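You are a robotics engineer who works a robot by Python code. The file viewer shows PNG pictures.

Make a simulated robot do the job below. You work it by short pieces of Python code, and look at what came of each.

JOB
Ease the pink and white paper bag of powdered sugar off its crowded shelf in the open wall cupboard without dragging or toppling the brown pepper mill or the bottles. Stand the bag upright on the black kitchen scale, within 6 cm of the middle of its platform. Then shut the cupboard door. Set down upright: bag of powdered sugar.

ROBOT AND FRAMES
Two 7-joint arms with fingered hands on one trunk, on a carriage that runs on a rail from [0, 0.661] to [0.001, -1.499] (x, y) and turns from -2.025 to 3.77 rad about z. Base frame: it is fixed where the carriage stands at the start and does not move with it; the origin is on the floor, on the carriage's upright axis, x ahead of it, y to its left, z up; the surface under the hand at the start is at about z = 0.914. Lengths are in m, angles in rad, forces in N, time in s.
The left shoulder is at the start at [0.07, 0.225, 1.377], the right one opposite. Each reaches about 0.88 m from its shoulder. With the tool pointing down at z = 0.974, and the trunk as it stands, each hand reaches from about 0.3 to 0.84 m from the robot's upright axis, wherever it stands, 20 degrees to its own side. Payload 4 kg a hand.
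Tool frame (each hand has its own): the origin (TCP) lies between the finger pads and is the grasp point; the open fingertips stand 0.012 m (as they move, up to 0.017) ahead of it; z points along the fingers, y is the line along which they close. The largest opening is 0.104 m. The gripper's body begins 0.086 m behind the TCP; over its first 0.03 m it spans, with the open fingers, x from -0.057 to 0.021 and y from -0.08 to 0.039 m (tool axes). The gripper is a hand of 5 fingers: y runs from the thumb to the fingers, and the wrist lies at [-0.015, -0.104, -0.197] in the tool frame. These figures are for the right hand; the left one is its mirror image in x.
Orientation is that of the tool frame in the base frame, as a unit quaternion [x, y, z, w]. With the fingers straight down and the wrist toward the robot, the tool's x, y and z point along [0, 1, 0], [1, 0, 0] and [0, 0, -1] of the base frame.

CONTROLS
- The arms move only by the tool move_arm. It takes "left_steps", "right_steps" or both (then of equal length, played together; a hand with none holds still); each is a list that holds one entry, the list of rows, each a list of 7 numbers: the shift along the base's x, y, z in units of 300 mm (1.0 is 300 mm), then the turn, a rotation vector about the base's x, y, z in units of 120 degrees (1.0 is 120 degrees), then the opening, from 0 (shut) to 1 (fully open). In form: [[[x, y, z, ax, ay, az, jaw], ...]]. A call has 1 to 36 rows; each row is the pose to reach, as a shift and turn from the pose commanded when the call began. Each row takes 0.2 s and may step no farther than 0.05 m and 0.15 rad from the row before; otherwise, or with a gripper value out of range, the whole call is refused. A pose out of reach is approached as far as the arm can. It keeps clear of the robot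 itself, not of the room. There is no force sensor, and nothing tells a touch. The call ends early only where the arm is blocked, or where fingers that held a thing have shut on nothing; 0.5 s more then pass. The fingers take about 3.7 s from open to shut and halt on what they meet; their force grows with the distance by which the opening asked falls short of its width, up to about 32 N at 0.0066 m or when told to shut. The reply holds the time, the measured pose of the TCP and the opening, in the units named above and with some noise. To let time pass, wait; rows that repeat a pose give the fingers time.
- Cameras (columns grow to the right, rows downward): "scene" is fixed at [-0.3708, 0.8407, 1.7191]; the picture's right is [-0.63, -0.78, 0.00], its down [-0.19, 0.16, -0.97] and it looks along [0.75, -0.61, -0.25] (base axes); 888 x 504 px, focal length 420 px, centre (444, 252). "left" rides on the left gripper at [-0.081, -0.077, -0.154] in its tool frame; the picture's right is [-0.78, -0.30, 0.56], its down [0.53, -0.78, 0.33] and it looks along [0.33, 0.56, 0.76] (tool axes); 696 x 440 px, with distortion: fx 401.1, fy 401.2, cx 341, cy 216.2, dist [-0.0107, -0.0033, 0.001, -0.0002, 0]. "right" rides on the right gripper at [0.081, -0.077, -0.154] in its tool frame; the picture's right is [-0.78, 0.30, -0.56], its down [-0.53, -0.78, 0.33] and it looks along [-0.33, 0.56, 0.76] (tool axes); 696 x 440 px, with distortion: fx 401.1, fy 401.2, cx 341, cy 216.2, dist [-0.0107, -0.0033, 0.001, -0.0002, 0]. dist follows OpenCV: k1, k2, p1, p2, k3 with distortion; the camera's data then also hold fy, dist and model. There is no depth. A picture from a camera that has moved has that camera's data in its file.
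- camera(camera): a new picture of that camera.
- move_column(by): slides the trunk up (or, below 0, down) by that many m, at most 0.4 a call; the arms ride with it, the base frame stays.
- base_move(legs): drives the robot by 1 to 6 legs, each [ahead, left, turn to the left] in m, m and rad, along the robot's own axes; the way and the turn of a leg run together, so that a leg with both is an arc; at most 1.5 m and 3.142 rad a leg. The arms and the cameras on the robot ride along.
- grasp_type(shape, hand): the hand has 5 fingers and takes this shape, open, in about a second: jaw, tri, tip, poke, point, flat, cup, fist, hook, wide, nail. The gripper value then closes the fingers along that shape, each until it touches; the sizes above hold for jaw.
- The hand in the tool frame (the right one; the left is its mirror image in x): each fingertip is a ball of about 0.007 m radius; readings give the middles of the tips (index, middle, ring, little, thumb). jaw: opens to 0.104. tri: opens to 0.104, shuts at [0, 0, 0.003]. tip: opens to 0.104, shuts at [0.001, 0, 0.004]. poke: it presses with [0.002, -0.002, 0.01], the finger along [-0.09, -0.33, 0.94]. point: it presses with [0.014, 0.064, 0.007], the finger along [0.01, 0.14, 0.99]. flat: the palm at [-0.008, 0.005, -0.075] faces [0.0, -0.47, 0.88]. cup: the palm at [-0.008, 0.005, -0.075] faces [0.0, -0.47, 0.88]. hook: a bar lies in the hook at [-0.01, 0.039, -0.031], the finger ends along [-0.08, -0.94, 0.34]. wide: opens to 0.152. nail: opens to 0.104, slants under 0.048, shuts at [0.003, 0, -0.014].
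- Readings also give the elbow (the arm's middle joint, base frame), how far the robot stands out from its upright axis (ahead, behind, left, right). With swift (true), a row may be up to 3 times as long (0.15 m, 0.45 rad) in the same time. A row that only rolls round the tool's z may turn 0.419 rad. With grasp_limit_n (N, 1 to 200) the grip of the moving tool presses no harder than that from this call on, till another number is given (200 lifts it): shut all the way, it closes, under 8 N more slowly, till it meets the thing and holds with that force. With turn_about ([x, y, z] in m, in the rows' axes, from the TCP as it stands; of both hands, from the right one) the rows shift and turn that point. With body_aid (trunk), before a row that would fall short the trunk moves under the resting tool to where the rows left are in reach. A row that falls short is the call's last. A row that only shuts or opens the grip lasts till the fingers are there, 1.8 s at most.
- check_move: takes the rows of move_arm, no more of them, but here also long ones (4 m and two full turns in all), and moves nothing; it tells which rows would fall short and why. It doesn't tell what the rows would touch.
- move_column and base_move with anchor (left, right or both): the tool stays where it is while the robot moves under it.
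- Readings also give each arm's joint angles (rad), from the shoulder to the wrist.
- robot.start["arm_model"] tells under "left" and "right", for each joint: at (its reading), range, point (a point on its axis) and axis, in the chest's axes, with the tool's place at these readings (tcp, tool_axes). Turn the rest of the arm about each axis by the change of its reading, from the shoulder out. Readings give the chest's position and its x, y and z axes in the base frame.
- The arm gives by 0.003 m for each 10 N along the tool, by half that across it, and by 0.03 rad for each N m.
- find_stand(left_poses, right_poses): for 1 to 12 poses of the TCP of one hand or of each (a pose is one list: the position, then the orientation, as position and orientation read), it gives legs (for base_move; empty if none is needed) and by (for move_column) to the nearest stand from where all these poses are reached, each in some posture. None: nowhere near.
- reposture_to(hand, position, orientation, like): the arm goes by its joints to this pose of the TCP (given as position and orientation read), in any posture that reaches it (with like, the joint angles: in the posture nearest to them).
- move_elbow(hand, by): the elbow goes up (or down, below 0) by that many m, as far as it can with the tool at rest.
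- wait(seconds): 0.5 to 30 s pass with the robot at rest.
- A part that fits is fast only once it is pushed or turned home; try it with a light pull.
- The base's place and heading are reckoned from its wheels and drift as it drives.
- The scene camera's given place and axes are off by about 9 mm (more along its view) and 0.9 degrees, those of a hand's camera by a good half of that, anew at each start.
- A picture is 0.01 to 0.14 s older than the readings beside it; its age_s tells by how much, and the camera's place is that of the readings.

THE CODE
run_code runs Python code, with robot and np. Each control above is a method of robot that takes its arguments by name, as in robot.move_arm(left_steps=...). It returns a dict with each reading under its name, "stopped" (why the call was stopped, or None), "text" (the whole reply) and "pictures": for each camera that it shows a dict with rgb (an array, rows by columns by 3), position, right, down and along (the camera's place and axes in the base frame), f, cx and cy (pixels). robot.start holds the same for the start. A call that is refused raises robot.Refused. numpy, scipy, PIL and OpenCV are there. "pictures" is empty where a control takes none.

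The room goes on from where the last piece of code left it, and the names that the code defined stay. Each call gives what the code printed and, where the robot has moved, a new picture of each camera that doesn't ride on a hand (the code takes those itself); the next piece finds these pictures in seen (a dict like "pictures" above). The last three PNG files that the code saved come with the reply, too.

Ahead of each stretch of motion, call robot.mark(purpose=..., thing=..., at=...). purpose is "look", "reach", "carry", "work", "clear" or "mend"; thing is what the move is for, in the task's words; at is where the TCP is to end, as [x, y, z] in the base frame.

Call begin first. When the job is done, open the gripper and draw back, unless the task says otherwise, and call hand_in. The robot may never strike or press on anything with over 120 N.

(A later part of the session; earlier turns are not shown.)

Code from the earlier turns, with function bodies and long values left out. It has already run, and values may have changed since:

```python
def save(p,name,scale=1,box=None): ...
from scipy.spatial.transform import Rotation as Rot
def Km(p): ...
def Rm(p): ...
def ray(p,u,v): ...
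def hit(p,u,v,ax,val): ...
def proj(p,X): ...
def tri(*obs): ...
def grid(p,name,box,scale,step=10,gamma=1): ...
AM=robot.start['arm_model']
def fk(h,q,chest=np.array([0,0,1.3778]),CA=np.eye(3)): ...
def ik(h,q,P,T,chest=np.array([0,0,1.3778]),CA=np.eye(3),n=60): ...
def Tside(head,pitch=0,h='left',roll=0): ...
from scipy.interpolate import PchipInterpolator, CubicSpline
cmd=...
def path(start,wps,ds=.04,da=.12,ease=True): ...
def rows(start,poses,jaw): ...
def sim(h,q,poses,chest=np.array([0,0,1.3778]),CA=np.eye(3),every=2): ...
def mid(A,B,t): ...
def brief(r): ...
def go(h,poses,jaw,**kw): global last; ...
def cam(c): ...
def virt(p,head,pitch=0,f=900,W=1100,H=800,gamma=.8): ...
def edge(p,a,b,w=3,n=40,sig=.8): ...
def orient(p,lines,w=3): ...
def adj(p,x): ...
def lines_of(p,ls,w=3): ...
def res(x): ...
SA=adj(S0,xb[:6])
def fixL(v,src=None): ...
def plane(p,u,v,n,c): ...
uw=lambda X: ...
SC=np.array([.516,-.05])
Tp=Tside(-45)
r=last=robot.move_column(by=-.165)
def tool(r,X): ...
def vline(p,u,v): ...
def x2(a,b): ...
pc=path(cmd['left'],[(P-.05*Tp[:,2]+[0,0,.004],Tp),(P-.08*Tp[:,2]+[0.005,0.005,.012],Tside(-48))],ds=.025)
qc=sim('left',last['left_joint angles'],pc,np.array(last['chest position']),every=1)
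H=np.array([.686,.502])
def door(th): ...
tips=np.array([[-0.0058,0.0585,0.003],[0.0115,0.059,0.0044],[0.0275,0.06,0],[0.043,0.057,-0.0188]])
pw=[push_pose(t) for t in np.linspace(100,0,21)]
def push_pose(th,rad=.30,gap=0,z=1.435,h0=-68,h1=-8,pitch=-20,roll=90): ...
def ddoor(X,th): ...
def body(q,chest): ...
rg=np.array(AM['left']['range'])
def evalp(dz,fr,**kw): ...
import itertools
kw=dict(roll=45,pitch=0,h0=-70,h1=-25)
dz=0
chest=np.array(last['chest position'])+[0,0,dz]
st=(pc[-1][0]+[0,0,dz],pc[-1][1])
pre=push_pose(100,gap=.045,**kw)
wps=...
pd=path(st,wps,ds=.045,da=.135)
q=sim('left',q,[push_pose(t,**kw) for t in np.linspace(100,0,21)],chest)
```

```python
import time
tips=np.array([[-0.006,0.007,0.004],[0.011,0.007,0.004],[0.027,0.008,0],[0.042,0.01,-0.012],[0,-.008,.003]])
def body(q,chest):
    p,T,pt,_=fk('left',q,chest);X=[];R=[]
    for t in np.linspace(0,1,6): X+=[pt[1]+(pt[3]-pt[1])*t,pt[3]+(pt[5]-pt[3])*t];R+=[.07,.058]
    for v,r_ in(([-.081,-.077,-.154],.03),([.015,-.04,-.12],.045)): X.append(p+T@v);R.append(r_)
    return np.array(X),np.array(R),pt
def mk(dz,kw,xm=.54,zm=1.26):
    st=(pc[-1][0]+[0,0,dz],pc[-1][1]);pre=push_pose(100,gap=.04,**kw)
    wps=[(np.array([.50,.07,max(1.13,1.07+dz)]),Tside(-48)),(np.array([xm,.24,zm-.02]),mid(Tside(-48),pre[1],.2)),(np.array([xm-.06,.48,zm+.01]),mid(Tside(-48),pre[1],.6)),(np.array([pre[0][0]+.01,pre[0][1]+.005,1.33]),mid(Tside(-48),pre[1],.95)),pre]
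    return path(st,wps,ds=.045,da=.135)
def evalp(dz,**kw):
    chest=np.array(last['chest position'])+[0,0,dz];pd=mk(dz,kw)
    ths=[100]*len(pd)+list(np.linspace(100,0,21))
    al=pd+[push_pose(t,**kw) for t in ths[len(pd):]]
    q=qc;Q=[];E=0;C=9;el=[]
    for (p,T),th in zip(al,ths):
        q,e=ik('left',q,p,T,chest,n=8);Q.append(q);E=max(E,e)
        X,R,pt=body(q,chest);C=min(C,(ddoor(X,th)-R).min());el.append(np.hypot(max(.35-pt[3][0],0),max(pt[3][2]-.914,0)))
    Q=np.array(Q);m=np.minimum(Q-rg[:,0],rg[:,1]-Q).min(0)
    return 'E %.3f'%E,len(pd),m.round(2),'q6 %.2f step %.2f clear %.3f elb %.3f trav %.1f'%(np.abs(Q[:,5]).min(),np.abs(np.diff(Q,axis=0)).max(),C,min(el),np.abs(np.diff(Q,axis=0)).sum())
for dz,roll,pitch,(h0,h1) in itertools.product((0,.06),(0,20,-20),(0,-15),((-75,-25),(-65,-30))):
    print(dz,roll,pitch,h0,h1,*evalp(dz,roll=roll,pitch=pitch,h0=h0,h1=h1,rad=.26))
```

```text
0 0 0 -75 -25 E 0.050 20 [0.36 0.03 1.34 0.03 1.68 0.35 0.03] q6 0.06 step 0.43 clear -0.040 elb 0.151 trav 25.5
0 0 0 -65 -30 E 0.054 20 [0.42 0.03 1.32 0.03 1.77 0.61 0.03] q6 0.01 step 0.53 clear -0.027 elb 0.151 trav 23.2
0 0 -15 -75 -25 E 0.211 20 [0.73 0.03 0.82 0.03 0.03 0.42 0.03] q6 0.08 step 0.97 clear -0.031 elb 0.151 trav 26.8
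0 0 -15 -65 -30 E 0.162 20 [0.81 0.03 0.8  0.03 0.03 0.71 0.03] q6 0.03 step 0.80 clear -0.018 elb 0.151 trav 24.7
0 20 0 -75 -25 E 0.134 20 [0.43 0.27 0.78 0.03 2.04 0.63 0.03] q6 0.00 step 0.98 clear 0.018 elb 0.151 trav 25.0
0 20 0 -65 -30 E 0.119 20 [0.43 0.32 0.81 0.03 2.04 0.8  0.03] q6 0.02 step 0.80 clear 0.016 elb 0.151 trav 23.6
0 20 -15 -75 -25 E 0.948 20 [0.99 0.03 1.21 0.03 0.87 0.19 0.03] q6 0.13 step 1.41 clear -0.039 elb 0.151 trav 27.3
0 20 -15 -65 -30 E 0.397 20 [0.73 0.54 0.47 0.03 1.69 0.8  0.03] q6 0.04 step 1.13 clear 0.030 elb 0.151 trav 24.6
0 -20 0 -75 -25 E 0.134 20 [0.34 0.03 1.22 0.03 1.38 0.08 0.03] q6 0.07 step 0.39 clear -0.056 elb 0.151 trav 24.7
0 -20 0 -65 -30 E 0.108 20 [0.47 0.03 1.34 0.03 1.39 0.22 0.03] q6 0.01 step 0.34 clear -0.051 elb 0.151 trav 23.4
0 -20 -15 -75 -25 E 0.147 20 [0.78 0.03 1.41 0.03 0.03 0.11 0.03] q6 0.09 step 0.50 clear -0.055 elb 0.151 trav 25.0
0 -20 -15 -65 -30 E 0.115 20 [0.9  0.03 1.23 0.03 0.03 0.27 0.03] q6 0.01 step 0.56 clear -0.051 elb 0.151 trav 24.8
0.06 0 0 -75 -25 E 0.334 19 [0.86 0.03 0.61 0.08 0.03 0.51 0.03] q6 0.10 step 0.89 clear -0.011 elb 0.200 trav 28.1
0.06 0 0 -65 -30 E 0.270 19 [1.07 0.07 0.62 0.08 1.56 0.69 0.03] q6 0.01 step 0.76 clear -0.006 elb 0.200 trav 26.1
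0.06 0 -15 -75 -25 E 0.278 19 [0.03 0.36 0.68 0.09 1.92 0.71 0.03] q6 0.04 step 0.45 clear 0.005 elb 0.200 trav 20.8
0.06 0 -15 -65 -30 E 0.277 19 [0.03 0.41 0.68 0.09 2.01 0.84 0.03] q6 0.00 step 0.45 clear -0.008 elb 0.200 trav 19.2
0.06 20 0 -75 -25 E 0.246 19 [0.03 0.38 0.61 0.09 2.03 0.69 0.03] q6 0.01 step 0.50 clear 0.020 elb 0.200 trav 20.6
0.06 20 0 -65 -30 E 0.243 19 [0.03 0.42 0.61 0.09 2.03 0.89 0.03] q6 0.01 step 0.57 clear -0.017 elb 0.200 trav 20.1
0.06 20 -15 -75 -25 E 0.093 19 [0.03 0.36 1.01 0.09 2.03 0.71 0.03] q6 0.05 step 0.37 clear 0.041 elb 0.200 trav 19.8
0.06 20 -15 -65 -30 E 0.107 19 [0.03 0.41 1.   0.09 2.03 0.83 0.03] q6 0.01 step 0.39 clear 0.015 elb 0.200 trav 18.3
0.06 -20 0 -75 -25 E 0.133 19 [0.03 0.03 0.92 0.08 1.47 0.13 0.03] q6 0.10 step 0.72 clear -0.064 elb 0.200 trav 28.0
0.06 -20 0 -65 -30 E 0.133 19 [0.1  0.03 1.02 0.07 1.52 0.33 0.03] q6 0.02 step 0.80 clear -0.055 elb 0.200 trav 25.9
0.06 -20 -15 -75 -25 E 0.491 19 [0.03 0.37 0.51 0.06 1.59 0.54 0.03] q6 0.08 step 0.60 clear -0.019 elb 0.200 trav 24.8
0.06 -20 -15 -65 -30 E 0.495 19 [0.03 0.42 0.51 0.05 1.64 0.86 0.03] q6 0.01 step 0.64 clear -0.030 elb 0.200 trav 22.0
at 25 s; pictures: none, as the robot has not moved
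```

```python
def rodr(a,t):
    K=np.array([[0,-a[2],a[1]],[a[2],0,-a[0]],[-a[1],a[0],0]]);return np.eye(3)+np.sin(t)*K+(1-np.cos(t))*K@K
MM={h:(np.array(AM[h]['point']),np.array(AM[h]['axis'])/np.linalg.norm(AM[h]['axis'],axis=1)[:,None],np.array(AM[h]['at']),np.array(AM[h]['tcp']),np.array(AM[h]['tool_axes']).T) for h in AM}
def fk(h,q,chest=np.array([0,0,1.3778]),CA=None):
    Pn,Ax,at,tcp,TA=MM[h];R=np.eye(3);t=np.zeros(3);pts=np.zeros((7,3));axs=np.zeros((7,3))
    for i in range(7):
        p=Pn[i];pts[i]=R@p+t;axs[i]=R@Ax[i];Ri=rodr(Ax[i],q[i]-at[i]);t=t+R@(p-Ri@p);R=R@Ri
    return R@tcp+t+chest,R@TA,pts+chest,axs
t0=time.time();out=[]
seeds=[[.7,.7,.6,1.3,1.2,-1.5,1.],[.5,.8,1.0,1.3,1.8,-1.5,1.5],[1.,1.,0.,1.3,1.8,-1.5,.5]]
for dz,roll,pitch,(h0,h1) in itertools.product((0.03,.11),(0,45,80),(0,-20),((-75,-30),(-60,-35))):
    kw=dict(roll=roll,pitch=pitch,h0=h0,h1=h1,rad=.27);chest=np.array(last['chest position'])+[0,0,dz]
    pre=push_pose(100,gap=.04,**kw);ths=np.linspace(100,0,15);al=[push_pose(t,**kw) for t in ths]
    for sd in seeds:
        qs,e=ik('left',sd,*pre,chest,n=30)
        if e>1e-3: continue
        q=qs;Q=[qs];C=9;el=9;ez=0;ok=True
        for (p,T),th in zip(al,ths):
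            q,e=ik('left',q,p,T,chest,n=6);Q.append(q)
            if e>2e-3: ok=False;break
            X,R,pt=body(q,chest);C=min(C,(ddoor(X,th)-R).min());el=min(el,np.hypot(max(.35-pt[3][0],0),max(pt[3][2]-.914,0)));ez=max(ez,pt[3][2])
        if ok:
            Q=np.array(Q);m=np.minimum(Q-rg[:,0],rg[:,1]-Q).min(0)
            out.append((m.min(),dz,kw,qs));print(dz,roll,pitch,h0,h1,qs.round(2),'m',m.round(2),'q6 %.2f step %.2f clear %.3f elb %.2f ez %.2f'%(np.abs(Q[:,5]).min(),np.abs(np.diff(Q,axis=0)).max(),C,el,ez))
print(time.time()-t0)
```

```text
2 -1.57  1.19] m [1.86 0.63 1.6  0.13 1.34 0.43 1.  ] q6 1.03 step 0.18 clear 0.027 elb 0.14 ez 1.10
0.03 0 -20 -60 -35 [ 0.64  0.99  0.9   1.43  1.71 -1.4   1.18] m [1.63 0.85 1.6  0.13 1.15 0.61 0.72] q6 1.03 step 0.18 clear 0.027 elb 0.17 ez 1.09
0.03 0 -20 -60 -35 [ 0.38  1.09  0.93  1.43  1.92 -1.23  1.13] m [1.33 1.08 1.55 0.13 0.94 0.78 0.32] q6 0.86 step 0.33 clear 0.027 elb 0.23 ez 1.15
0.03 45 0 -75 -30 [ 1.14  0.97  0.72  0.92  1.85 -1.75  0.16] m [1.82 0.49 1.68 0.26 1.   0.26 2.13] q6 0.84 step 0.26 clear 0.049 elb 0.13 ez 1.15
0.03 45 0 -75 -30 [ 1.1   1.    0.68  0.92  1.93 -1.71  0.15] m [1.83 0.56 1.7  0.26 0.92 0.3  2.03] q6 0.82 step 0.26 clear 0.049 elb 0.13 ez 1.14
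0.03 45 0 -75 -30 [ 0.94  1.12  0.53  0.92  2.22 -1.58  0.07] m [1.51 0.84 1.72 0.26 0.64 0.43 1.62] q6 0.65 step 0.29 clear 0.049 elb 0.16 ez 1.14
0.03 45 0 -60 -35 [ 0.94  0.92  0.87  1.23  1.75 -1.56  0.22] m [1.86 0.57 1.63 0.23 1.12 0.45 2.09] q6 0.82 step 0.21 clear 0.013 elb 0.13 ez 1.11
0.03 45 0 -60 -35 [ 0.88  0.95  0.85  1.23  1.82 -1.51  0.21] m [1.79 0.64 1.64 0.23 1.05 0.5  2.01] q6 0.80 step 0.21 clear 0.013 elb 0.13 ez 1.11
0.03 45 0 -60 -35 [ 0.67  1.06  0.8   1.23  2.04 -1.36  0.15] m [1.53 0.86 1.64 0.23 0.82 0.65 1.69] q6 0.74 step 0.22 clear 0.013 elb 0.16 ez 1.10
0.03 45 -20 -75 -30 [ 0.99  0.75  0.98  1.18  1.86 -1.53  0.37] m [1.87 0.14 1.55 0.22 1.01 0.48 2.33] q6 0.41 step 0.21 clear 0.060 elb 0.10 ez 1.10
0.03 45 -20 -75 -30 [ 0.94  0.77  0.94  1.18  1.92 -1.49  0.35] m [1.82 0.19 1.58 0.22 0.94 0.52 2.3 ] q6 0.39 step 0.21 clear 0.060 elb 0.09 ez 1.09
0.03 45 -20 -75 -30 [ 0.72  0.89  0.81  1.18  2.23 -1.31  0.25] m [1.49 0.35 1.68 0.22 0.63 0.7  1.91] q6 0.34 step 0.32 clear 0.060 elb 0.09 ez 1.07
0.03 45 -20 -60 -35 [ 0.88  0.7   1.03  1.4   1.74 -1.36  0.34] m [1.84 0.22 1.53 0.19 1.12 0.65 2.3 ] q6 0.44 step 0.18 clear 0.026 elb 0.09 ez 1.07
0.03 45 -20 -60 -35 [ 0.83  0.72  1.    1.4   1.8  -1.31  0.33] m [1.78 0.28 1.55 0.19 1.06 0.7  2.26] q6 0.41 step 0.18 clear 0.026 elb 0.09 ez 1.06
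0.03 45 -20 -60 -35 [ 0.62  0.83  0.92  1.4   2.05 -1.12  0.25] m [1.48 0.43 1.62 0.19 0.81 0.88 1.94] q6 0.34 step 0.25 clear 0.026 elb 0.10 ez 1.05
0.03 80 0 -75 -30 [ 1.37  0.94  0.7   0.59  1.98 -1.92 -0.47] m [1.6  0.37 1.66 0.43 0.83 0.08 2.53] q6 0.79 step 0.36 clear 0.077 elb 0.12 ez 1.17
0.03 80 0 -75 -30 [ 1.37  0.94  0.7   0.59  1.97 -1.93 -0.47] m [1.6  0.36 1.66 0.43 0.84 0.08 2.53] q6 0.79 step 0.36 clear 0.077 elb 0.12 ez 1.17
0.03 80 0 -75 -30 [ 1.27  1.02  0.45  0.59  2.29 -1.84 -0.53] m [1.7  0.75 1.8  0.43 0.5  0.17 2.47] q6 0.46 step 0.36 clear 0.077 elb 0.14 ez 1.15
0.03 80 0 -60 -35 [ 1.12  0.89  0.84  0.95  1.95 -1.71 -0.46] m [1.84 0.44 1.63 0.4  0.91 0.29 2.54] q6 0.79 step 0.25 clear 0.048 elb 0.12 ez 1.13
0.03 80 0 -60 -35 [ 1.13  0.89  0.84  0.95  1.94 -1.72 -0.46] m [1.84 0.43 1.62 0.4  0.92 0.29 2.55] q6 0.80 step 0.25 clear 0.048 elb 0.12 ez 1.14
0.03 80 0 -60 -35 [ 0.96  0.99  0.69  0.95  2.22 -1.59 -0.53] m [1.72 0.78 1.71 0.4  0.64 0.42 2.47] q6 0.47 step 0.25 clear 0.048 elb 0.13 ez 1.12
0.03 80 -20 -75 -30 [ 1.13  0.7   1.    0.96  2.06 -1.64 -0.3 ] m [1.83 0.05 1.53 0.43 0.8  0.37 1.84] q6 0.79 step 0.24 clear 0.069 elb 0.12 ez 1.12
0.03 80 -20 -75 -30 [ 1.15  0.69  1.01  0.96  2.04 -1.65 -0.29] m [1.82 0.04 1.52 0.43 0.83 0.36 1.83] q6 0.81 step 0.24 clear 0.069 elb 0.12 ez 1.12
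0.03 80 -20 -75 -30 [ 0.97  0.79  0.8   0.96  2.36 -1.51 -0.39] m [1.77 0.29 1.69 0.43 0.5  0.5  1.85] q6 0.51 step 0.24 clear 0.069 elb 0.09 ez 1.09
0.03 80 -20 -60 -35 [ 1.02  0.66  1.03  1.17  2.01 -1.49 -0.4 ] m [1.94 0.12 1.52 0.39 0.86 0.52 1.91] q6 0.80 step 0.21 clear 0.061 elb 0.10 ez 1.09
0.03 80 -20 -60 -35 [ 1.05  0.65  1.05  1.17  1.97 -1.51 -0.39] m [1.92 0.09 1.5  0.39 0.89 0.5  1.91] q6 0.83 step 0.21 clear 0.061 elb 0.11 ez 1.10
0.03 80 -20 -60 -35 [ 0.87  0.74  0.9   1.17  2.24 -1.36 -0.48] m [1.75 0.31 1.63 0.39 0.62 0.65 1.9 ] q6 0.57 step 0.21 clear 0.061 elb 0.09 ez 1.07
0.11 0 0 -75 -30 [ 0.88  1.03  0.77  1.08  1.66 -1.88  0.78] m [1.77 0.74 1.62 0.15 1.19 0.13 1.06] q6 1.33 step 0.23 clear 0.027 elb 0.22 ez 1.20
0.11 0 0 -75 -30 [ 0.72  1.11  0.72  1.08  1.84 -1.76  0.76] m [1.58 0.92 1.62 0.15 1.02 0.25 0.85] q6 1.29 step 0.23 clear 0.030 elb 0.26 ez 1.20
0.11 0 0 -75 -30 [ 0.49  1.22  0.69  1.08  2.08 -1.62  0.7 ] m [1.31 1.11 1.58 0.15 0.79 0.39 0.58] q6 0.97 step 0.36 clear 0.030 elb 0.31 ez 1.24
0.11 0 0 -60 -35 [ 0.7   0.96  0.94  1.38  1.52 -1.72  0.92] m [1.72 0.8  1.56 0.11 1.34 0.27 1.08] q6 1.27 step 0.19 clear 0.007 elb 0.22 ez 1.17
0.11 0 0 -60 -35 [ 0.51  1.03  0.94  1.38  1.67 -1.59  0.92] m [1.53 0.98 1.55 0.11 1.19 0.41 0.87] q6 1.24 step 0.20 clear 0.009 elb 0.26 ez 1.18
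0.11 0 0 -60 -35 [ 0.29  1.11  0.97  1.38  1.83 -1.46  0.9 ] m [1.29 1.15 1.5  0.11 1.03 0.55 0.57] q6 1.01 step 0.35 clear 0.009 elb 0.31 ez 1.24
0.11 0 -20 -75 -30 [ 0.78  0.84  1.    1.23  1.71 -1.76  1.01] m [1.72 0.2  1.5  0.09 1.16 0.24 1.42] q6 0.84 step 0.21 clear 0.049 elb 0.16 ez 1.15
0.11 0 -20 -75 -30 [ 0.64  0.91  0.94  1.23  1.87 -1.64  0.98] m [1.55 0.37 1.54 0.09 0.99 0.36 1.18] q6 0.87 step 0.22 clear 0.049 elb 0.16 ez 1.14
0.11 0 -20 -75 -30 [ 0.35  1.04  0.87  1.23  2.17 -1.45  0.89] m [1.17 0.71 1.55 0.09 0.69 0.56 0.74] q6 0.75 step 0.30 clear 0.049 elb 0.19 ez 1.15
0.11 0 -20 -60 -35 [ 0.67  0.76  1.09  1.49  1.56 -1.6   1.07] m [1.69 0.29 1.46 0.06 1.3  0.41 1.41] q6 0.87 step 0.18 clear 0.027 elb 0.16 ez 1.12
0.11 0 -20 -60 -35 [ 0.5   0.82  1.05  1.49  1.71 -1.46  1.06] m [1.51 0.45 1.48 0.06 1.16 0.55 1.19] q6 0.87 step 0.19 clear 0.027 elb 0.16 ez 1.11
0.11 0 -20 -60 -35 [ 0.23  0.93  1.03  1.49  1.94 -1.25  1.01] m [1.18 0.73 1.48 0.06 0.92 0.76 0.81] q6 0.84 step 0.24 clear 0.027 elb 0.19 ez 1.12
0.11 45 0 -75 -30 [ 0.91  0.89  0.92  0.99  1.88 -1.81  0.08] m [1.75 0.21 1.53 0.2  0.98 0.2  2.47] q6 0.75 step 0.25 clear 0.049 elb 0.16 ez 1.17
0.11 45 0 -75 -30 [ 0.87  0.9   0.9   0.99  1.92 -1.78  0.08] m [1.71 0.25 1.54 0.2  0.94 0.23 2.44] q6 0.73 step 0.25 clear 0.049 elb 0.16 ez 1.17
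0.11 45 0 -75 -30 [ 0.66  1.02  0.75  0.99  2.23 -1.62 -0.01] m [1.39 0.54 1.62 0.2  0.63 0.38 2.04] q6 0.66 step 0.26 clear 0.049 elb 0.17 ez 1.16
0.11 45 0 -60 -35 [ 0.74  0.81  1.04  1.28  1.78 -1.61  0.12] m [1.71 0.31 1.48 0.16 1.08 0.4  2.43] q6 0.77 step 0.20 clear 0.013 elb 0.16 ez 1.14
0.11 45 0 -60 -35 [ 0.71  0.83  1.03  1.28  1.81 -1.58  0.11] m [1.67 0.34 1.49 0.16 1.05 0.43 2.4 ] q6 0.75 step 0.20 clear 0.013 elb 0.16 ez 1.14
0.11 45 0 -60 -35 [ 0.48  0.92  0.96  1.28  2.05 -1.41  0.05] m [1.39 0.59 1.53 0.16 0.81 0.6  2.1 ] q6 0.65 step 0.21 clear 0.013 elb 0.17 ez 1.13
0.11 45 -20 -75 -30 [ 0.57  0.8   0.92  1.19  2.27 -1.4   0.14] m [1.41 0.28 1.59 0.22 0.59 0.61 2.46] q6 0.19 step 0.22 clear 0.060 elb 0.16 ez 1.11
0.11 45 -20 -60 -35 [ 0.71  0.61  1.14  1.41  1.84 -1.41  0.21] m [1.7  0.03 1.42 0.19 1.02 0.6  2.58] q6 0.49 step 0.18 clear 0.026 elb 0.15 ez 1.10
0.11 45 -20 -60 -35 [ 0.49  0.7   1.02  1.41  2.11 -1.21  0.12] m [1.41 0.34 1.53 0.19 0.76 0.8  2.48] q6 0.22 step 0.18 clear 0.026 elb 0.16 ez 1.08
0.11 80 0 -75 -30 [ 0.99  0.98  0.63  0.66  2.34 -1.89 -0.6 ] m [1.59 0.55 1.69 0.4  0.48 0.11 2.4 ] q6 0.52 step 0.33 clear 0.077 elb 0.16 ez 1.18
0.11 80 0 -60 -35 [ 0.92  0.82  1.    0.99  1.98 -1.79 -0.53] m [1.83 0.24 1.49 0.37 0.87 0.22 2.26] q6 0.94 step 0.25 clear 0.048 elb 0.16 ez 1.17
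0.11 80 0 -60 -35 [ 0.94  0.81  1.02  0.99  1.95 -1.81 -0.53] m [1.86 0.2  1.48 0.37 0.9  0.2  2.24] q6 0.97 step 0.25 clear 0.048 elb 0.17 ez 1.17
0.11 80 0 -60 -35 [ 0.74  0.9   0.85  0.99  2.24 -1.66 -0.61] m [1.59 0.54 1.6  0.37 0.62 0.35 2.39] q6 0.61 step 0.25 clear 0.048 elb 0.16 ez 1.15
0.11 80 -20 -75 -30 [ 0.81  0.74  0.9   0.94  2.4  -1.62 -0.47] m [1.67 0.11 1.6  0.45 0.46 0.38 1.63] q6 0.77 step 0.25 clear 0.069 elb 0.16 ez 1.13
0.11 80 -20 -60 -35 [ 0.72  0.67  1.01  1.15  2.29 -1.47 -0.57] m [1.66 0.14 1.53 0.41 0.57 0.54 1.71] q6 0.83 step 0.21 clear 0.061 elb 0.16 ez 1.11
1.5710015296936035
at 25 s; pictures: none, as the robot has not moved
```

```python
tips=np.array([[-0.0058,0.0585,0.003],[0.0115,0.059,0.0044],[0.0275,0.06,0],[0.043,0.057,-0.0188]])
kw=dict(roll=75,pitch=0,h0=-64,h1=-30,rad=.28,z=1.435)
chest=np.array(last['chest position'])
pre=push_pose(100,gap=.04,**kw);low=(pre[0]+[0.005,0,-.085],pre[1])
def track(q,poses,ths=None):
    Q=[];E=0;C=9;el=9;ez=0;cb=9;cz=9
    for i,(p,T) in enumerate(poses):
        q,e=ik('left',q,p,T,chest,n=5);Q.append(q);E=max(E,e)
        X,R,pt=body(q,chest);C=min(C,(ddoor(X,100 if ths is None else ths[i])-R).min());el=min(el,np.hypot(max(.35-pt[3][0],0),max(pt[3][2]-.914,0)));ez=max(ez,pt[3][2])
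    Q=np.array(Q);m=np.minimum(Q-rg[:,0],rg[:,1]-Q).min(0)
    return Q,dict(E=round(E,3),m=m.round(2),q6=np.abs(Q[:,5]).min().round(2),step=np.abs(np.diff(Q,axis=0)).max().round(2),clear=round(C,3),elb=round(el,2),ez=round(ez,2))
ths=np.linspace(100,0,15);sweep=[push_pose(t,**kw) for t in ths]
ft=np.vstack([tips,[0,-.059,.002]])
def mkp(x):
    return path(pc[-1],[(x[0:3]*.1,Tside(x[3]*30,x[4]*30,roll=x[5]*30)),(x[6:9]*.1,Tside(x[9]*30,x[10]*30,roll=x[11]*30)),low],ds=.045,da=.135,ease=False)
def cost(x,verbose=False):
    pd=mkp(x);Q,d=track(qc,pd+[pre]);Q2,d2=track(Q[-1],sweep,ths)
    F=np.vstack([ft@T.T+p for p,T in pd])
    bag=np.hypot(np.maximum(np.linalg.norm(F[:,:2]-[.522,-.056],axis=1)-.055,0),np.maximum(F[:,2]-1.09,0)).min()
    Ps=np.array([pc[-1][0]]+[p for p,_ in pd]);Rs=Rot.from_matrix([pc[-1][1]]+[T for _,T in pd])
    L=np.linalg.norm(np.diff(Ps,axis=0),axis=1).sum();An=(Rs[1:]*Rs[:-1].inv()).magnitude().sum()
    pen=lambda v:max(v,0)
    c=3*L+.6*An+20*(d['E']+d2['E'])+10*pen(.2-d['m'].min())+10*pen(.33-d2['m'].min())+5*pen(.7-d['q6'])+5*pen(.6-d2['q6'])+8*pen(d['step']-.3)+60*pen(.12-min(d['elb'],d2['elb']))+60*pen(.05-bag)+60*pen(1.0-F[:,2].min()-.01)+60*pen(.04-ddoor(F,100).min())
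    if verbose: print(len(pd),L,An,d,d2,bag,F[:,2].min(),ddoor(F,100).min(),Q[-1])
    return c
x0=np.array([4.9,1.5,11.3,-55/30,20/30,0, 4.8,3.6,12.0,-60/30,25/30,20/30])
rng=np.random.default_rng(0);best=x0;cb=cost(x0,True);t0=time.time();sg=.3
while time.time()-t0<45:
    sg=.35*(1-(time.time()-t0)/50)
    x=best+rng.normal(size=12)*sg*(rng.random(12)<.4);c=cost(x)
    if c<cb:best,cb=x,c
print(cb,best*np.array([.1,.1,.1,30,30,30]*2));cost(best,True)
q=sim('left',qc,mkp(best)+[pre],chest)
```

```text
17 0.6699766517129443 1.8328187294778964 {'E': np.float64(0.048), 'm': array([0.79, 0.64, 0.51, 0.03, 2.23, 0.45, 0.09]), 'q6': np.float64(0.03), 'step': np.float64(0.37), 'clear': np.float64(0.084), 'elb': np.float64(0.18), 'ez': np.float64(1.28)} {'E': np.float64(0.167), 'm': array([0.03, 0.55, 0.03, 0.23, 1.98, 0.72, 0.03]), 'q6': np.float64(0.0), 'step': np.float64(0.84), 'clear': np.float64(0.071), 'elb': np.float64(0.33), 'ez': np.float64(1.36)} 0.054265732802292 1.0137126688743199 0.06581048101148887 [ 2.1804  1.6724 -1.8439  1.0416  0.3811  1.4271  2.107 ]
8.010198385387199 [  0.5222   0.1816   1.0597 -63.4095  23.0037  14.7948   0.4746   0.3519
   1.1408 -76.4792  32.4839   8.1967]
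18 0.6819414049967899 2.023956950661384 {'E': np.float64(0.0), 'm': array([1.46, 0.51, 1.35, 0.17, 2.1 , 0.37, 0.26]), 'q6': np.float64(0.09), 'step': np.float64(0.3), 'clear': np.float64(0.055), 'elb': np.float64(0.19), 'ez': np.float64(1.36)} {'E': np.float64(0.0), 'm': array([1.52, 0.53, 1.35, 0.26, 0.47, 0.6 , 1.14]), 'q6': np.float64(0.46), 'step': np.float64(0.36), 'clear': np.float64(0.071), 'elb': np.float64(0.3), 'ez': np.float64(1.27)} 0.050738198385310344 0.9916716814661592 0.06639175182699199 [ 1.0897  1.6945 -0.9737  1.0414  0.6048  1.4864  1.9959]
0 [0.487 0.05  1.029] q [ 0.35  0.72 -1.03  2.34 -0.71 -1.01  2.75] e 0.000 elb [0.17 0.44 0.97] wr [0.28 0.14 1.02]
2 [0.516 0.129 1.045] q [ 0.51  1.11 -0.96  2.33 -0.38 -0.69  2.69] e 0.000 elb [0.16 0.52 1.07] wr [0.33 0.25 1.07]
4 [0.52  0.21  1.069] q [ 0.67  1.44 -0.97  2.26 -0.11 -0.3   2.59] e 0.000 elb [0.12 0.56 1.17] wr [0.35 0.35 1.12]
6 [0.497 0.288 1.106] q [ 0.37  1.78 -0.64  2.17  0.44  0.09  2.23] e 0.000 elb [0.06 0.56 1.27] wr [0.34 0.43 1.17]
8 [0.472 0.361 1.146] q [ 0.33  2.05 -0.68  2.01  0.46  0.49  2.31] e 0.000 elb [0.04 0.53 1.36] wr [0.33 0.52 1.22]
10 [0.453 0.424 1.181] q [ 0.64  2.01 -0.98  1.87  0.52  0.74  2.08] e 0.000 elb [0.   0.54 1.32] wr [0.3  0.58 1.21]
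12 [0.436 0.482 1.215] q [ 0.8   1.96 -1.14  1.67  0.6   1.02  1.91] e 0.000 elb [-0.    0.55  1.3 ] wr [0.29 0.65 1.2 ]
14 [0.42  0.534 1.248] q [ 0.9   1.88 -1.21  1.44  0.67  1.29  1.82] e 0.000 elb [0.01 0.56 1.27] wr [0.28 0.7  1.2 ]
16 [0.406 0.579 1.28 ] q [ 0.97  1.76 -1.21  1.19  0.74  1.53  1.78] e 0.000 elb [0.04 0.56 1.24] wr [0.29 0.75 1.19]
18 [0.394 0.598 1.381] q [ 1.09  1.69 -0.97  1.04  0.6   1.49  2.  ] e 0.000 elb [0.05 0.57 1.23] wr [0.3  0.77 1.28]
at 25 s; pictures: none, as the robot has not moved
```

```python
qt,e=ik('left',[0.9,0.95,0.69,0.95,2.15,-1.59,-0.45],*low,chest);print(qt,e,low[0])
def show(qs):
    for q in qs:
        p,T,pt,_=fk('left',q,chest);F=ft@T.T+p
        z=T[:,2];hd=np.degrees(np.arctan2(z[1],z[0]));pi=np.degrees(-np.arcsin(z[2]));ro=np.degrees(Rot.from_matrix(Tside(hd,pi).T@T).as_rotvec()[2])
        print(q.round(2),p.round(3),'hpr %.0f %.0f %.0f'%(hd,pi,ro),'elb',pt[3].round(2),'wr',pt[5].round(2),'minz %.3f'%F[:,2].min())
show(np.linspace(qc,qt,9))
qm=(qc+qt)/2;qm[3]=2.2;qm[0]=.7
qs=CubicSpline([0,.5,1],[qc,qm,qt])(np.linspace(0,1,23));print();show(qs[::2])
pj=[fk('left',q,chest)[:2] for q in qs[1:]]
Q,d=track(qc,pj);print(d,Q[-1])
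```

```text
[ 0.6581  0.8663  0.9387  1.0479  2.243  -1.6983 -0.4932] 3.6112022481807263e-06 [0.3993 0.5979 1.296 ]
[ 0.27  0.53 -1.1   2.3  -0.9  -1.13  2.78] [0.464 0.012 1.025] hpr -48 0 -0 elb [0.16 0.38 0.92] wr [0.25 0.09 1.01] minz 0.982
[ 0.32  0.57 -0.85  2.14 -0.51 -1.2   2.37] [0.561 0.108 0.959] hpr -36 23 6 elb [0.18 0.4  0.94] wr [0.35 0.14 1.01] minz 0.933
[ 0.37  0.61 -0.59  1.99 -0.12 -1.27  1.96] [0.614 0.22  0.921] hpr -30 44 7 elb [0.19 0.41 0.95] wr [0.42 0.21 1.04] minz 0.907
[ 0.42  0.66 -0.34  1.83  0.28 -1.34  1.55] [0.629 0.313 0.916] hpr -41 57 -5 elb [0.2  0.43 0.97] wr [0.48 0.31 1.08] minz 0.898
[ 0.46  0.7  -0.08  1.67  0.67 -1.41  1.14] [0.623 0.377 0.946] hpr -66 56 -23 elb [0.21 0.44 0.99] wr [0.49 0.41 1.13] minz 0.919
[ 0.51  0.74  0.17  1.52  1.06 -1.48  0.73] [0.605 0.422 1.014] hpr -78 44 -20 elb [0.21 0.46 1.01] wr [0.48 0.52 1.17] minz 0.981
[ 0.56  0.78  0.43  1.36  1.46 -1.56  0.32] [0.57  0.469 1.111] hpr -79 31 2 elb [0.21 0.47 1.02] wr [0.43 0.62 1.2 ] minz 1.087
[ 0.61  0.82  0.68  1.2   1.85 -1.63 -0.08] [0.504 0.528 1.215] hpr -73 18 37 elb [0.21 0.48 1.04] wr [0.37 0.71 1.21] minz 1.181
[ 0.66  0.87  0.94  1.05  2.24 -1.7  -0.49] [0.399 0.598 1.296] hpr -64 -0 75 elb [0.21 0.5  1.06] wr [0.3  0.77 1.19] minz 1.239

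[ 0.27  0.53 -1.1   2.3  -0.9  -1.13  2.78] [0.464 0.012 1.025] hpr -48 0 -0 elb [0.16 0.38 0.92] wr [0.25 0.09 1.01] minz 0.982
[ 0.38  0.56 -0.91  2.36 -0.62 -1.18  2.48] [0.513 0.054 1.077] hpr -44 6 7 elb [0.19 0.39 0.94] wr [0.3  0.12 1.07] minz 1.043
[ 0.48  0.59 -0.73  2.39 -0.33 -1.23  2.18] [0.545 0.094 1.12 ] hpr -41 13 13 elb [0.22 0.4  0.96] wr [0.33 0.15 1.13] minz 1.096
[ 0.56  0.62 -0.54  2.38 -0.04 -1.28  1.89] [0.566 0.135 1.153] hpr -39 21 19 elb [0.24 0.42 0.98] wr [0.35 0.19 1.18] minz 1.135
[ 0.63  0.65 -0.36  2.33  0.24 -1.33  1.59] [0.579 0.177 1.179] hpr -39 30 24 elb [0.25 0.43 1.  ] wr [0.37 0.23 1.23] minz 1.157
[ 0.68  0.68 -0.17  2.25  0.53 -1.39  1.29] [0.583 0.222 1.2  ] hpr -41 37 28 elb [0.25 0.44 1.02] wr [0.38 0.29 1.27] minz 1.177
[ 0.72  0.71  0.01  2.14  0.81 -1.44  0.99] [0.578 0.27  1.22 ] hpr -46 43 30 elb [0.25 0.45 1.03] wr [0.39 0.35 1.31] minz 1.197
[ 0.74  0.74  0.2   1.99  1.1  -1.49  0.7 ] [0.563 0.32  1.241] hpr -54 44 32 elb [0.25 0.46 1.04] wr [0.39 0.43 1.33] minz 1.217
[ 0.74  0.77  0.38  1.81  1.39 -1.54  0.4 ] [0.537 0.375 1.263] hpr -62 41 36 elb [0.24 0.47 1.05] wr [0.38 0.51 1.34] minz 1.236
[ 0.73  0.81  0.57  1.59  1.67 -1.59  0.1 ] [0.502 0.438 1.285] hpr -67 32 45 elb [0.23 0.48 1.05] wr [0.36 0.61 1.32] minz 1.248
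[ 0.7   0.84  0.75  1.34  1.96 -1.65 -0.2 ] [0.456 0.512 1.299] hpr -67 19 59 elb [0.22 0.49 1.06] wr [0.33 0.7  1.27] minz 1.251
[ 0.66  0.87  0.94  1.05  2.24 -1.7  -0.49] [0.399 0.598 1.296] hpr -64 -0 75 elb [0.21 0.5  1.06] wr [0.3  0.77 1.19] minz 1.239
{'E': np.float64(0.322), 'm': array([1.11, 0.87, 0.74, 0.13, 0.03, 0.25, 0.35]), 'q6': np.float64(0.69), 'step': np.float64(0.4), 'clear': np.float64(0.008), 'elb': np.float64(0.14), 'ez': np.float64(1.24)} [ 1.8592  1.6638 -1.8257  0.7915  2.8323 -1.7557 -1.2006]
at 25 s; pictures: none, as the robot has not moved
```

```python
P=cmd['left'][0]
for end,T in (([.48,.06,1.16],Tside(-42,5)),([.50,.08,1.18],Tside(-42,15)),([.52,.10,1.16],Tside(-42,25)),([.52,.10,1.20],Tside(-40,25,roll=-10))):
    pr_=path(cmd['left'],[(P-.05*Tp[:,2]+[0,0,.004],Tp),(P-.082*Tp[:,2]+[0.003,0.003,.02],Tp),(np.array(end),T)],ds=.03)
    Q,d=track(np.array(last['left_joint angles']),pr_);print(end,d)
    qs=np.linspace(Q[-1],qt,7);show(qs)
    print('clear',min((ddoor(body(q,chest)[0],100)-body(q,chest)[1]).min() for q in np.linspace(Q[-1],qt,30)))
```

```text
[0.48, 0.06, 1.16] {'E': np.float64(0.043), 'm': array([1.42, 0.72, 1.45, 0.03, 1.91, 0.45, 0.24]), 'q6': np.float64(1.15), 'step': np.float64(0.11), 'clear': np.float64(0.337), 'elb': np.float64(0.11), 'ez': np.float64(0.95)}
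[ 0.54  0.44 -0.86  2.48 -0.42 -1.55  2.33] [0.504 0.066 1.135] hpr -39 9 0 elb [0.24 0.36 0.95] wr [0.29 0.11 1.15] minz 1.096
[ 0.56  0.51 -0.56  2.24  0.02 -1.58  1.86] [0.583 0.15  1.061] hpr -37 38 4 elb [0.25 0.38 0.97] wr [0.38 0.17 1.16] minz 1.042
[ 0.58  0.58 -0.26  2.    0.47 -1.6   1.39] [0.608 0.245 1.029] hpr -55 54 -8 elb [0.24 0.41 0.98] wr [0.46 0.28 1.19] minz 1.008
[ 0.6   0.65  0.04  1.77  0.91 -1.63  0.92] [0.599 0.326 1.051] hpr -80 51 -19 elb [0.24 0.43 1.  ] wr [0.48 0.42 1.22] minz 1.022
[ 0.62  0.72  0.34  1.53  1.36 -1.65  0.45] [0.568 0.403 1.12 ] hpr -85 38 -1 elb [0.23 0.46 1.02] wr [0.45 0.56 1.23] minz 1.097
[ 0.64  0.8   0.64  1.29  1.8  -1.67 -0.02] [0.506 0.494 1.214] hpr -77 23 35 elb [0.22 0.48 1.04] wr [0.38 0.68 1.22] minz 1.183
[ 0.66  0.87  0.94  1.05  2.24 -1.7  -0.49] [0.399 0.598 1.296] hpr -64 -0 75 elb [0.21 0.5  1.06] wr [0.3  0.77 1.19] minz 1.239
clear 0.07429004267610823
[0.5, 0.08, 1.18] {'E': np.float64(0.051), 'm': array([1.42, 0.72, 1.45, 0.03, 1.91, 0.26, 0.24]), 'q6': np.float64(1.15), 'step': np.float64(0.15), 'clear': np.float64(0.331), 'elb': np.float64(0.09), 'ez': np.float64(0.99)}
[ 0.72  0.43 -0.71  2.48 -0.09 -1.74  2.18] [0.518 0.086 1.166] hpr -40 17 -1 elb [0.29 0.36 0.99] wr [0.3  0.13 1.21] minz 1.130
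[ 0.71  0.5  -0.44  2.24  0.3  -1.74  1.73] [0.576 0.159 1.111] hpr -45 42 -1 elb [0.28 0.38 1.  ] wr [0.39 0.2  1.23] minz 1.090
[ 0.7   0.58 -0.16  2.    0.68 -1.73  1.29] [0.592 0.24  1.089] hpr -67 52 -13 elb [0.27 0.41 1.01] wr [0.45 0.3  1.25] minz 1.065
[ 0.69  0.65  0.11  1.77  1.07 -1.72  0.84] [0.58  0.316 1.11 ] hpr -86 46 -15 elb [0.26 0.43 1.02] wr [0.47 0.44 1.26] minz 1.081
[ 0.68  0.72  0.39  1.53  1.46 -1.71  0.4 ] [0.549 0.398 1.164] hpr -87 35 6 elb [0.24 0.46 1.03] wr [0.44 0.57 1.26] minz 1.145
[ 0.67  0.79  0.66  1.29  1.85 -1.71 -0.05] [0.491 0.492 1.234] hpr -78 21 40 elb [0.23 0.48 1.04] wr [0.38 0.68 1.23] minz 1.199
[ 0.66  0.87  0.94  1.05  2.24 -1.7  -0.49] [0.399 0.598 1.296] hpr -64 -0 75 elb [0.21 0.5  1.06] wr [0.3  0.77 1.19] minz 1.239
clear 0.05578294187871455
[0.52, 0.1, 1.16] {'E': np.float64(0.046), 'm': array([1.42, 0.72, 1.45, 0.03, 1.91, 0.21, 0.24]), 'q6': np.float64(1.15), 'step': np.float64(0.19), 'clear': np.float64(0.324), 'elb': np.float64(0.1), 'ez': np.float64(1.0)}
[ 0.77  0.48 -0.65  2.47  0.09 -1.8   2.09] [0.52 0.1  1.16] hpr -42 25 0 elb [0.3  0.37 1.  ] wr [0.31 0.15 1.23] minz 1.129
[ 0.75  0.55 -0.39  2.24  0.45 -1.78  1.66] [0.568 0.171 1.119] hpr -50 45 -3 elb [0.28 0.4  1.01] wr [0.39 0.22 1.25] minz 1.098
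[ 0.73  0.61 -0.12  2.    0.81 -1.76  1.23] [0.579 0.245 1.109] hpr -73 52 -14 elb [0.27 0.42 1.02] wr [0.45 0.32 1.27] minz 1.083
[ 0.71  0.67  0.14  1.76  1.17 -1.75  0.8 ] [0.567 0.32  1.133] hpr -88 45 -12 elb [0.26 0.44 1.03] wr [0.46 0.45 1.28] minz 1.105
[ 0.69  0.74  0.41  1.52  1.53 -1.73  0.37] [0.537 0.401 1.183] hpr -88 34 10 elb [0.24 0.46 1.04] wr [0.43 0.58 1.27] minz 1.167
[ 0.68  0.8   0.67  1.29  1.88 -1.71 -0.06] [0.483 0.494 1.244] hpr -78 21 42 elb [0.23 0.48 1.05] wr [0.37 0.69 1.24] minz 1.206
[ 0.66  0.87  0.94  1.05  2.24 -1.7  -0.49] [0.399 0.598 1.296] hpr -64 -0 75 elb [0.21 0.5  1.06] wr [0.3  0.77 1.19] minz 1.239
clear 0.045811509826587465
[0.52, 0.1, 1.2] {'E': np.float64(0.052), 'm': array([1.42, 0.69, 1.45, 0.03, 1.91, 0.03, 0.24]), 'q6': np.float64(1.15), 'step': np.float64(0.18), 'clear': np.float64(0.332), 'elb': np.float64(0.08), 'ez': np.float64(1.02)}
[ 0.9   0.29 -0.55  2.42  0.12 -1.98  2.1 ] [0.523 0.086 1.218] hpr -43 20 -8 elb [0.34 0.31 1.02] wr [0.32 0.13 1.29] minz 1.178
[ 0.86  0.38 -0.3   2.19  0.47 -1.93  1.67] [0.568 0.148 1.167] hpr -55 41 -10 elb [0.32 0.35 1.02] wr [0.4  0.21 1.3 ] minz 1.139
[ 0.82  0.48 -0.06  1.96  0.83 -1.88  1.23] [0.577 0.22  1.144] hpr -78 46 -19 elb [0.3  0.38 1.02] wr [0.45 0.32 1.3 ] minz 1.113
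[ 0.78  0.58  0.19  1.73  1.18 -1.84  0.8 ] [0.564 0.299 1.155] hpr -92 40 -13 elb [0.28 0.41 1.03] wr [0.46 0.45 1.29] minz 1.124
[ 0.74  0.67  0.44  1.5   1.53 -1.79  0.37] [0.534 0.388 1.192] hpr -91 31 11 elb [0.26 0.44 1.03] wr [0.44 0.58 1.26] minz 1.175
[ 0.7   0.77  0.69  1.28  1.89 -1.74 -0.06] [0.481 0.489 1.244] hpr -79 19 43 elb [0.23 0.47 1.04] wr [0.38 0.69 1.23] minz 1.205
[ 0.66  0.87  0.94  1.05  2.24 -1.7  -0.49] [0.399 0.598 1.296] hpr -64 -0 75 elb [0.21 0.5  1.06] wr [0.3  0.77 1.19] minz 1.239
clear 0.04689047237918771
at 25 s; pictures: none, as the robot has not moved
```

```python
pr_=path(cmd['left'],[(P-.045*Tp[:,2]+[0,0,.003],Tp),(P-.078*Tp[:,2]+[0.004,0.004,.016],Tp),(np.array([.503,.065,1.068]),Tside(-45,7)),(np.array([.54,.125,1.12]),Tside(-46,22)),(np.array([.56,.175,1.15]),Tside(-50,38))],ds=.032)
Q,d=track(np.array(last['left_joint angles']),pr_);print(len(pr_),d)
show(np.linspace(Q[-1],qt,7))
bc=np.array([*SC,0])+.008*Tp[:,2]
for p,T in pr_:
    F=ft@T.T+p-bc;print(((F@Tp[:,2])[[1,4]]).round(3),((F@Tp[:,1])[[1,4]]).round(3),F[[1,4],2].round(3))
t=robot.check_move(left_steps=[rows(cmd['left'],pr_,1)])['text'];print(t)
okb=all(np.hypot(np.maximum(np.abs((ft@T.T+p-bc)@Tp[:,2])-.05,0),np.maximum(np.abs((ft@T.T+p-bc)@Tp[:,1])-.035,0)).min()>.02 for p,T in pr_);print(okb)
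if t.startswith('every row') and okb and d['elb']>.1:
    robot.mark(purpose='clear',thing='bag of powdered sugar',at=list(pr_[-1][0]))
    r=go('left',pr_,1)
    S10=cam('scene');grid(S10,'a.png',(420,300,570,430),7)
```

```text
12 {'E': np.float64(0.0), 'm': array([1.42, 0.72, 1.45, 0.07, 1.92, 0.53, 0.24]), 'q6': np.float64(1.15), 'step': np.float64(0.22), 'clear': np.float64(0.229), 'elb': np.float64(0.15), 'ez': np.float64(1.1)}
[ 0.95  0.91 -0.67  2.3   0.64 -1.48  2.01] [0.56  0.175 1.15 ] hpr -50 38 -0 elb [0.26 0.49 1.1 ] wr [0.37 0.23 1.26] minz 1.128
[ 0.9   0.9  -0.4   2.09  0.91 -1.52  1.6 ] [0.581 0.239 1.166] hpr -59 45 -4 elb [0.25 0.49 1.09] wr [0.42 0.31 1.3 ] minz 1.144
[ 0.85  0.89 -0.13  1.88  1.18 -1.55  1.18] [0.579 0.301 1.193] hpr -72 45 -7 elb [0.25 0.49 1.09] wr [0.43 0.4  1.33] minz 1.168
[ 0.81  0.89  0.14  1.67  1.44 -1.59  0.76] [0.557 0.364 1.227] hpr -80 39 1 elb [0.24 0.49 1.08] wr [0.43 0.51 1.34] minz 1.206
[ 0.76  0.88  0.4   1.46  1.71 -1.63  0.34] [0.52  0.434 1.263] hpr -81 30 21 elb [0.23 0.49 1.07] wr [0.4  0.61 1.32] minz 1.243
[ 0.71  0.87  0.67  1.26  1.98 -1.66 -0.08] [0.467 0.513 1.289] hpr -74 18 48 elb [0.22 0.49 1.06] wr [0.35 0.7  1.27] minz 1.247
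[ 0.66  0.87  0.94  1.05  2.24 -1.7  -0.49] [0.399 0.598 1.296] hpr -64 -0 75 elb [0.21 0.5  1.06] wr [0.3  0.77 1.19] minz 1.239
[-0.018 -0.021] [ 0.058 -0.06 ] [1.002 1.013]
[-0.048 -0.05 ] [ 0.059 -0.059] [1.004 1.016]
[-0.076 -0.078] [ 0.061 -0.057] [1.013 1.025]
[-0.09  -0.092] [ 0.081 -0.037] [1.028 1.039]
[-0.093 -0.094] [ 0.107 -0.011] [1.042 1.054]
[-0.096 -0.097] [0.132 0.014] [1.057 1.069]
[-0.101 -0.102] [0.156 0.038] [1.074 1.086]
[-0.107 -0.107] [0.179 0.061] [1.092 1.104]
[-0.115 -0.115] [0.202 0.084] [1.109 1.121]
[-0.122 -0.124] [0.222 0.104] [1.122 1.133]
[-0.13  -0.134] [0.24  0.122] [1.133 1.144]
[-0.134 -0.14 ] [0.249 0.131] [1.138 1.149]
every row is in reach
left fingertips at the last pose, as now bent (base frame): [[0.609, 0.208, 1.152], [0.602, 0.216, 1.137], [0.595, 0.226, 1.128], [0.577, 0.243, 1.127], [0.515, 0.135, 1.148]]
True
stopped: None
  clock 27.6
  left_position [0.5604, 0.1762, 1.1492]
  left_orientation [0.377, 0.815, -0.186, 0.399]
  left_width 0.1014
  left_joint angles [0.953, 0.911, -0.663, 2.299, 0.644, -1.478, 2.019]
  left_elbow [0.2569, 0.4872, 1.098]
  right_position [0.5994, -0.3999, 1.0856]
  right_joint angles [2.004, 1.208, -1.913, 1.681, -1.724, 1.044, -2.613]
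  right_elbow [0.1993, -0.5385, 1.2613]
  chest position [0.0005, 0.0008, 1.2107]
  robot x, y, heading [-0.0007, -0.0004, 0.0]
at 28 s; pictures: scene, a.png
```

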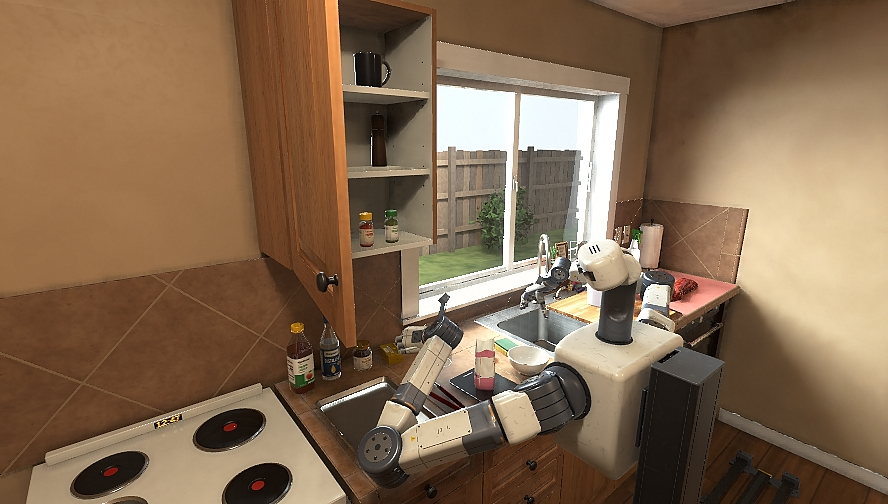

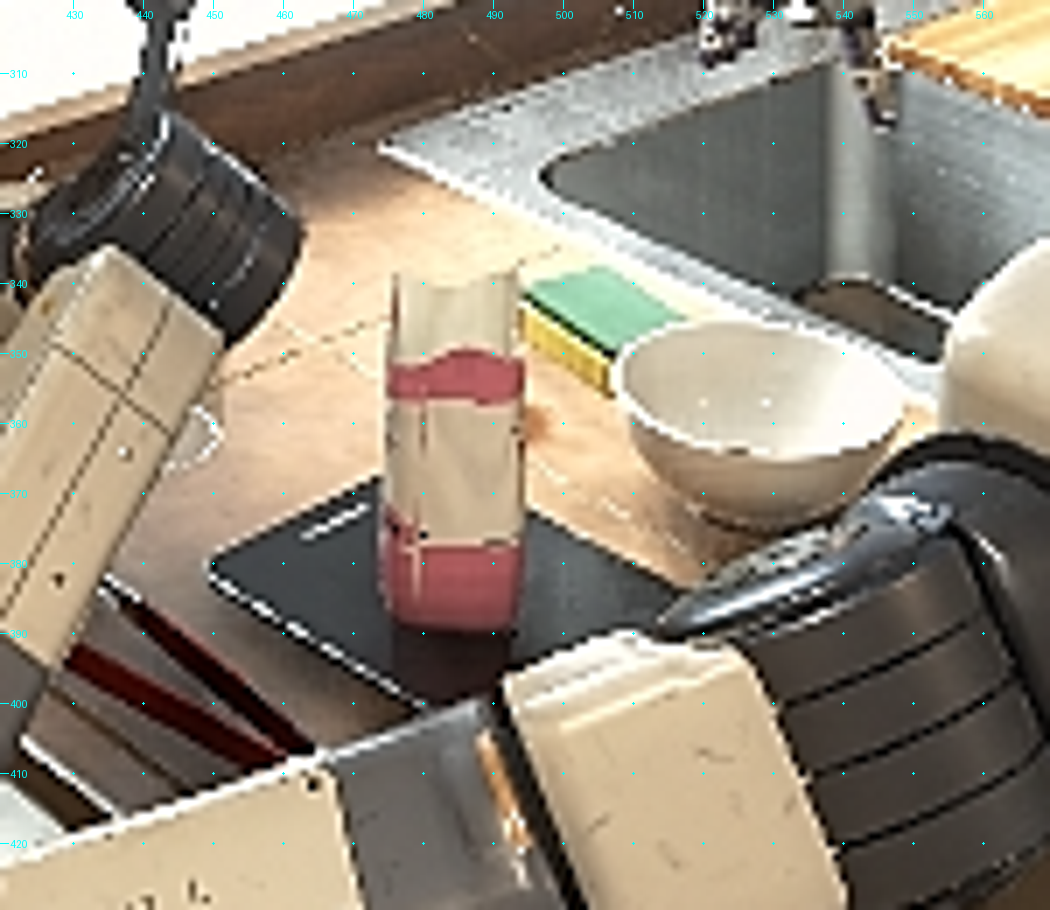

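```python
print('bag near bottom',hit(SA,484,389.7,2,.933))
qn=np.array(last['left_joint angles']);chest=np.array([0,0,1.2125])
def unpack(x):
    kw=dict(roll=x[12]*30,pitch=x[13]*30,h0=x[14]*30,h1=x[15]*30,rad=.28,z=1.435)
    pre=push_pose(100,gap=.04,**kw);low=(pre[0]+[0.005,0,-.085],pre[1])
    pd=path(cmd['left'],[(x[0:3]*.1,Tside(x[3]*30,x[4]*30,roll=x[5]*30)),(x[6:9]*.1,Tside(x[9]*30,x[10]*30,roll=x[11]*30)),low,pre],ds=.044,da=.13)
    return kw,pd
def cost(x,verbose=False):
    kw,pd=unpack(x);sweep=[push_pose(t,**kw) for t in ths]
    Q,d=track(qn,pd);Q2,d2=track(Q[-1],sweep,ths)
    F=np.vstack([ft@T.T+p for p,T in pd]);th=(pd[-1][1]@ft[4]+pd[-1][0])[2]
    Ps=np.array([cmd['left'][0]]+[p for p,_ in pd]);Rs=Rot.from_matrix([cmd['left'][1]]+[T for _,T in pd])
    L=np.linalg.norm(np.diff(Ps,axis=0),axis=1).sum();An=(Rs[1:]*Rs[:-1].inv()).magnitude().sum()
    pen=lambda v:max(v,0)
    c=3*L+.6*An+20*(d['E']+d2['E'])+10*pen(.18-d['m'].min())+10*pen(.25-d2['m'].min())+5*pen(.5-d['q6'])+5*pen(.5-d2['q6'])+8*pen(d['step']-.3)+60*pen(.12-min(d['elb'],d2['elb']))+60*pen(1.01-F[:,2].min())+60*pen(.04-ddoor(F,100).min())+80*pen(.04-min(d['clear'],d2['clear']))+60*pen(th-1.36)+.1*pen(kw['h0']+58)+.1*pen(-38-kw['h1'])+.1*pen(kw['pitch']-15)+.1*pen(-25-kw['pitch'])
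    if verbose: print(len(pd),L,An,d,d2,F[:,2].min(),ddoor(F,100).min(),Q[-1],kw)
    return c
results=[]
for x0 in (np.array([5.6,3.2,11.5,-70/30,40/30,0, 4.9,4.7,12.1,-75/30,25/30,30/30, 70/30,0,-64/30,-1]),np.array([5.2,3.2,11.5,-60/30,30/30,.8, 4.6,4.7,12.1,-62/30,15/30,50/30, 75/30,0,-60/30,-1])):
    best=x0;cb=cost(x0,True);t0=time.time()
    while time.time()-t0<35:
        sg=.4*(1-(time.time()-t0)/38)
        x=best+rng.normal(size=16)*sg*(rng.random(16)<.3);c=cost(x)
        if c<cb:best,cb=x,c
    print(cb,best*np.array([.1,.1,.1,30,30,30]*2+[30]*4));cost(best,True);results.append((cb,best))
```

```text
bag near bottom [ 0.4942 -0.0295  0.933 ]
18 0.5976651020799748 1.7818993401031396 {'E': np.float64(0.153), 'm': array([0.03, 0.58, 0.21, 0.24, 0.03, 0.58, 1.06]), 'q6': np.float64(0.51), 'step': np.float64(0.6), 'clear': np.float64(0.079), 'elb': np.float64(0.23), 'ez': np.float64(1.25)} {'E': np.float64(0.087), 'm': array([0.03, 0.44, 0.03, 0.21, 0.03, 0.79, 2.36]), 'q6': np.float64(0.07), 'step': np.float64(0.41), 'clear': np.float64(0.074), 'elb': np.float64(0.34), 'ez': np.float64(1.37)} 1.1279169243832996 0.04700000000000001 [ 2.9371  1.8424 -2.3111  1.0965  2.8323 -1.3628 -0.6923] {'roll': np.float64(70.0), 'pitch': np.float64(0.0), 'h0': np.float64(-64.0), 'h1': np.float64(-30.0), 'rad': 0.28, 'z': 1.435}
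3.791581799401351 [  0.5435   0.2629   1.2172 -80.359   27.8049 -11.3576   0.4964   0.4881
   1.2436 -85.9191  15.8244  41.9979  59.3623  16.8856 -73.1431 -25.584 ]
19 0.6137245538665257 1.7697423081037928 {'E': np.float64(0.0), 'm': array([1.4 , 1.19, 1.96, 0.24, 0.25, 0.23, 1.04]), 'q6': np.float64(0.83), 'step': np.float64(0.3), 'clear': np.float64(0.043), 'elb': np.float64(0.22), 'ez': np.float64(1.2)} {'E': np.float64(0.0), 'm': array([0.59, 0.28, 1.58, 0.21, 0.22, 0.41, 0.38]), 'q6': np.float64(0.44), 'step': np.float64(0.69), 'clear': np.float64(0.064), 'elb': np.float64(0.29), 'ez': np.float64(1.4)} 1.1366159822635746 0.047000000000000035 [ 1.1646  1.3615 -0.0358  0.7128  2.5494 -1.7741 -0.3767] {'roll': np.float64(59.36233506856479), 'pitch': np.float64(16.885627529394988), 'h0': np.float64(-73.14306505799269), 'h1': np.float64(-25.583964748082177), 'rad': 0.28, 'z': 1.435}
16 0.5790743039082595 1.5918022742590283 {'E': np.float64(0.0), 'm': array([1.54, 0.72, 1.06, 0.2 , 2.09, 0.5 , 0.89]), 'q6': np.float64(0.04), 'step': np.float64(0.42), 'clear': np.float64(0.092), 'elb': np.float64(0.22), 'ez': np.float64(1.26)} {'E': np.float64(0.0), 'm': array([1.11, 0.56, 0.91, 0.24, 0.52, 0.72, 1.12]), 'q6': np.float64(0.4), 'step': np.float64(0.42), 'clear': np.float64(0.063), 'elb': np.float64(0.35), 'ez': np.float64(1.25)} 1.1277756026984593 0.04700000000000012 [ 1.4284  1.7226 -1.2511  1.1121  0.5438  1.3882  1.9738] {'roll': np.float64(75.0), 'pitch': np.float64(0.0), 'h0': np.float64(-60.0), 'h1': np.float64(-30.0), 'rad': 0.28, 'z': 1.435}
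4.753013078612547 [  0.5714   0.1983   1.152  -61.9009  28.2189  30.679    0.4299   0.473
   1.2309 -67.2464  23.0442  67.0834  78.8362  -6.0039 -73.4299 -32.5233]
21 0.579794607429621 1.9393820938728061 {'E': np.float64(0.0), 'm': array([1.84, 0.71, 1.45, 0.22, 2.03, 0.23, 0.93]), 'q6': np.float64(0.13), 'step': np.float64(0.28), 'clear': np.float64(0.106), 'elb': np.float64(0.21), 'ez': np.float64(1.27)} {'E': np.float64(0.0), 'm': array([1.68, 0.64, 1.47, 0.35, 0.86, 0.45, 1.09]), 'q6': np.float64(0.53), 'step': np.float64(0.25), 'clear': np.float64(0.086), 'elb': np.float64(0.26), 'ez': np.float64(1.27)} 1.124022438068466 0.04700000000000007 [ 1.1261  1.5428 -0.9412  0.9105  0.6313  1.6226  2.0686] {'roll': np.float64(78.83623161369961), 'pitch': np.float64(-6.003868643546433), 'h0': np.float64(-73.42989075555346), 'h1': np.float64(-32.52333343496461), 'rad': 0.28, 'z': 1.435}
at 28 s; pictures: none, as the robot has not moved
```

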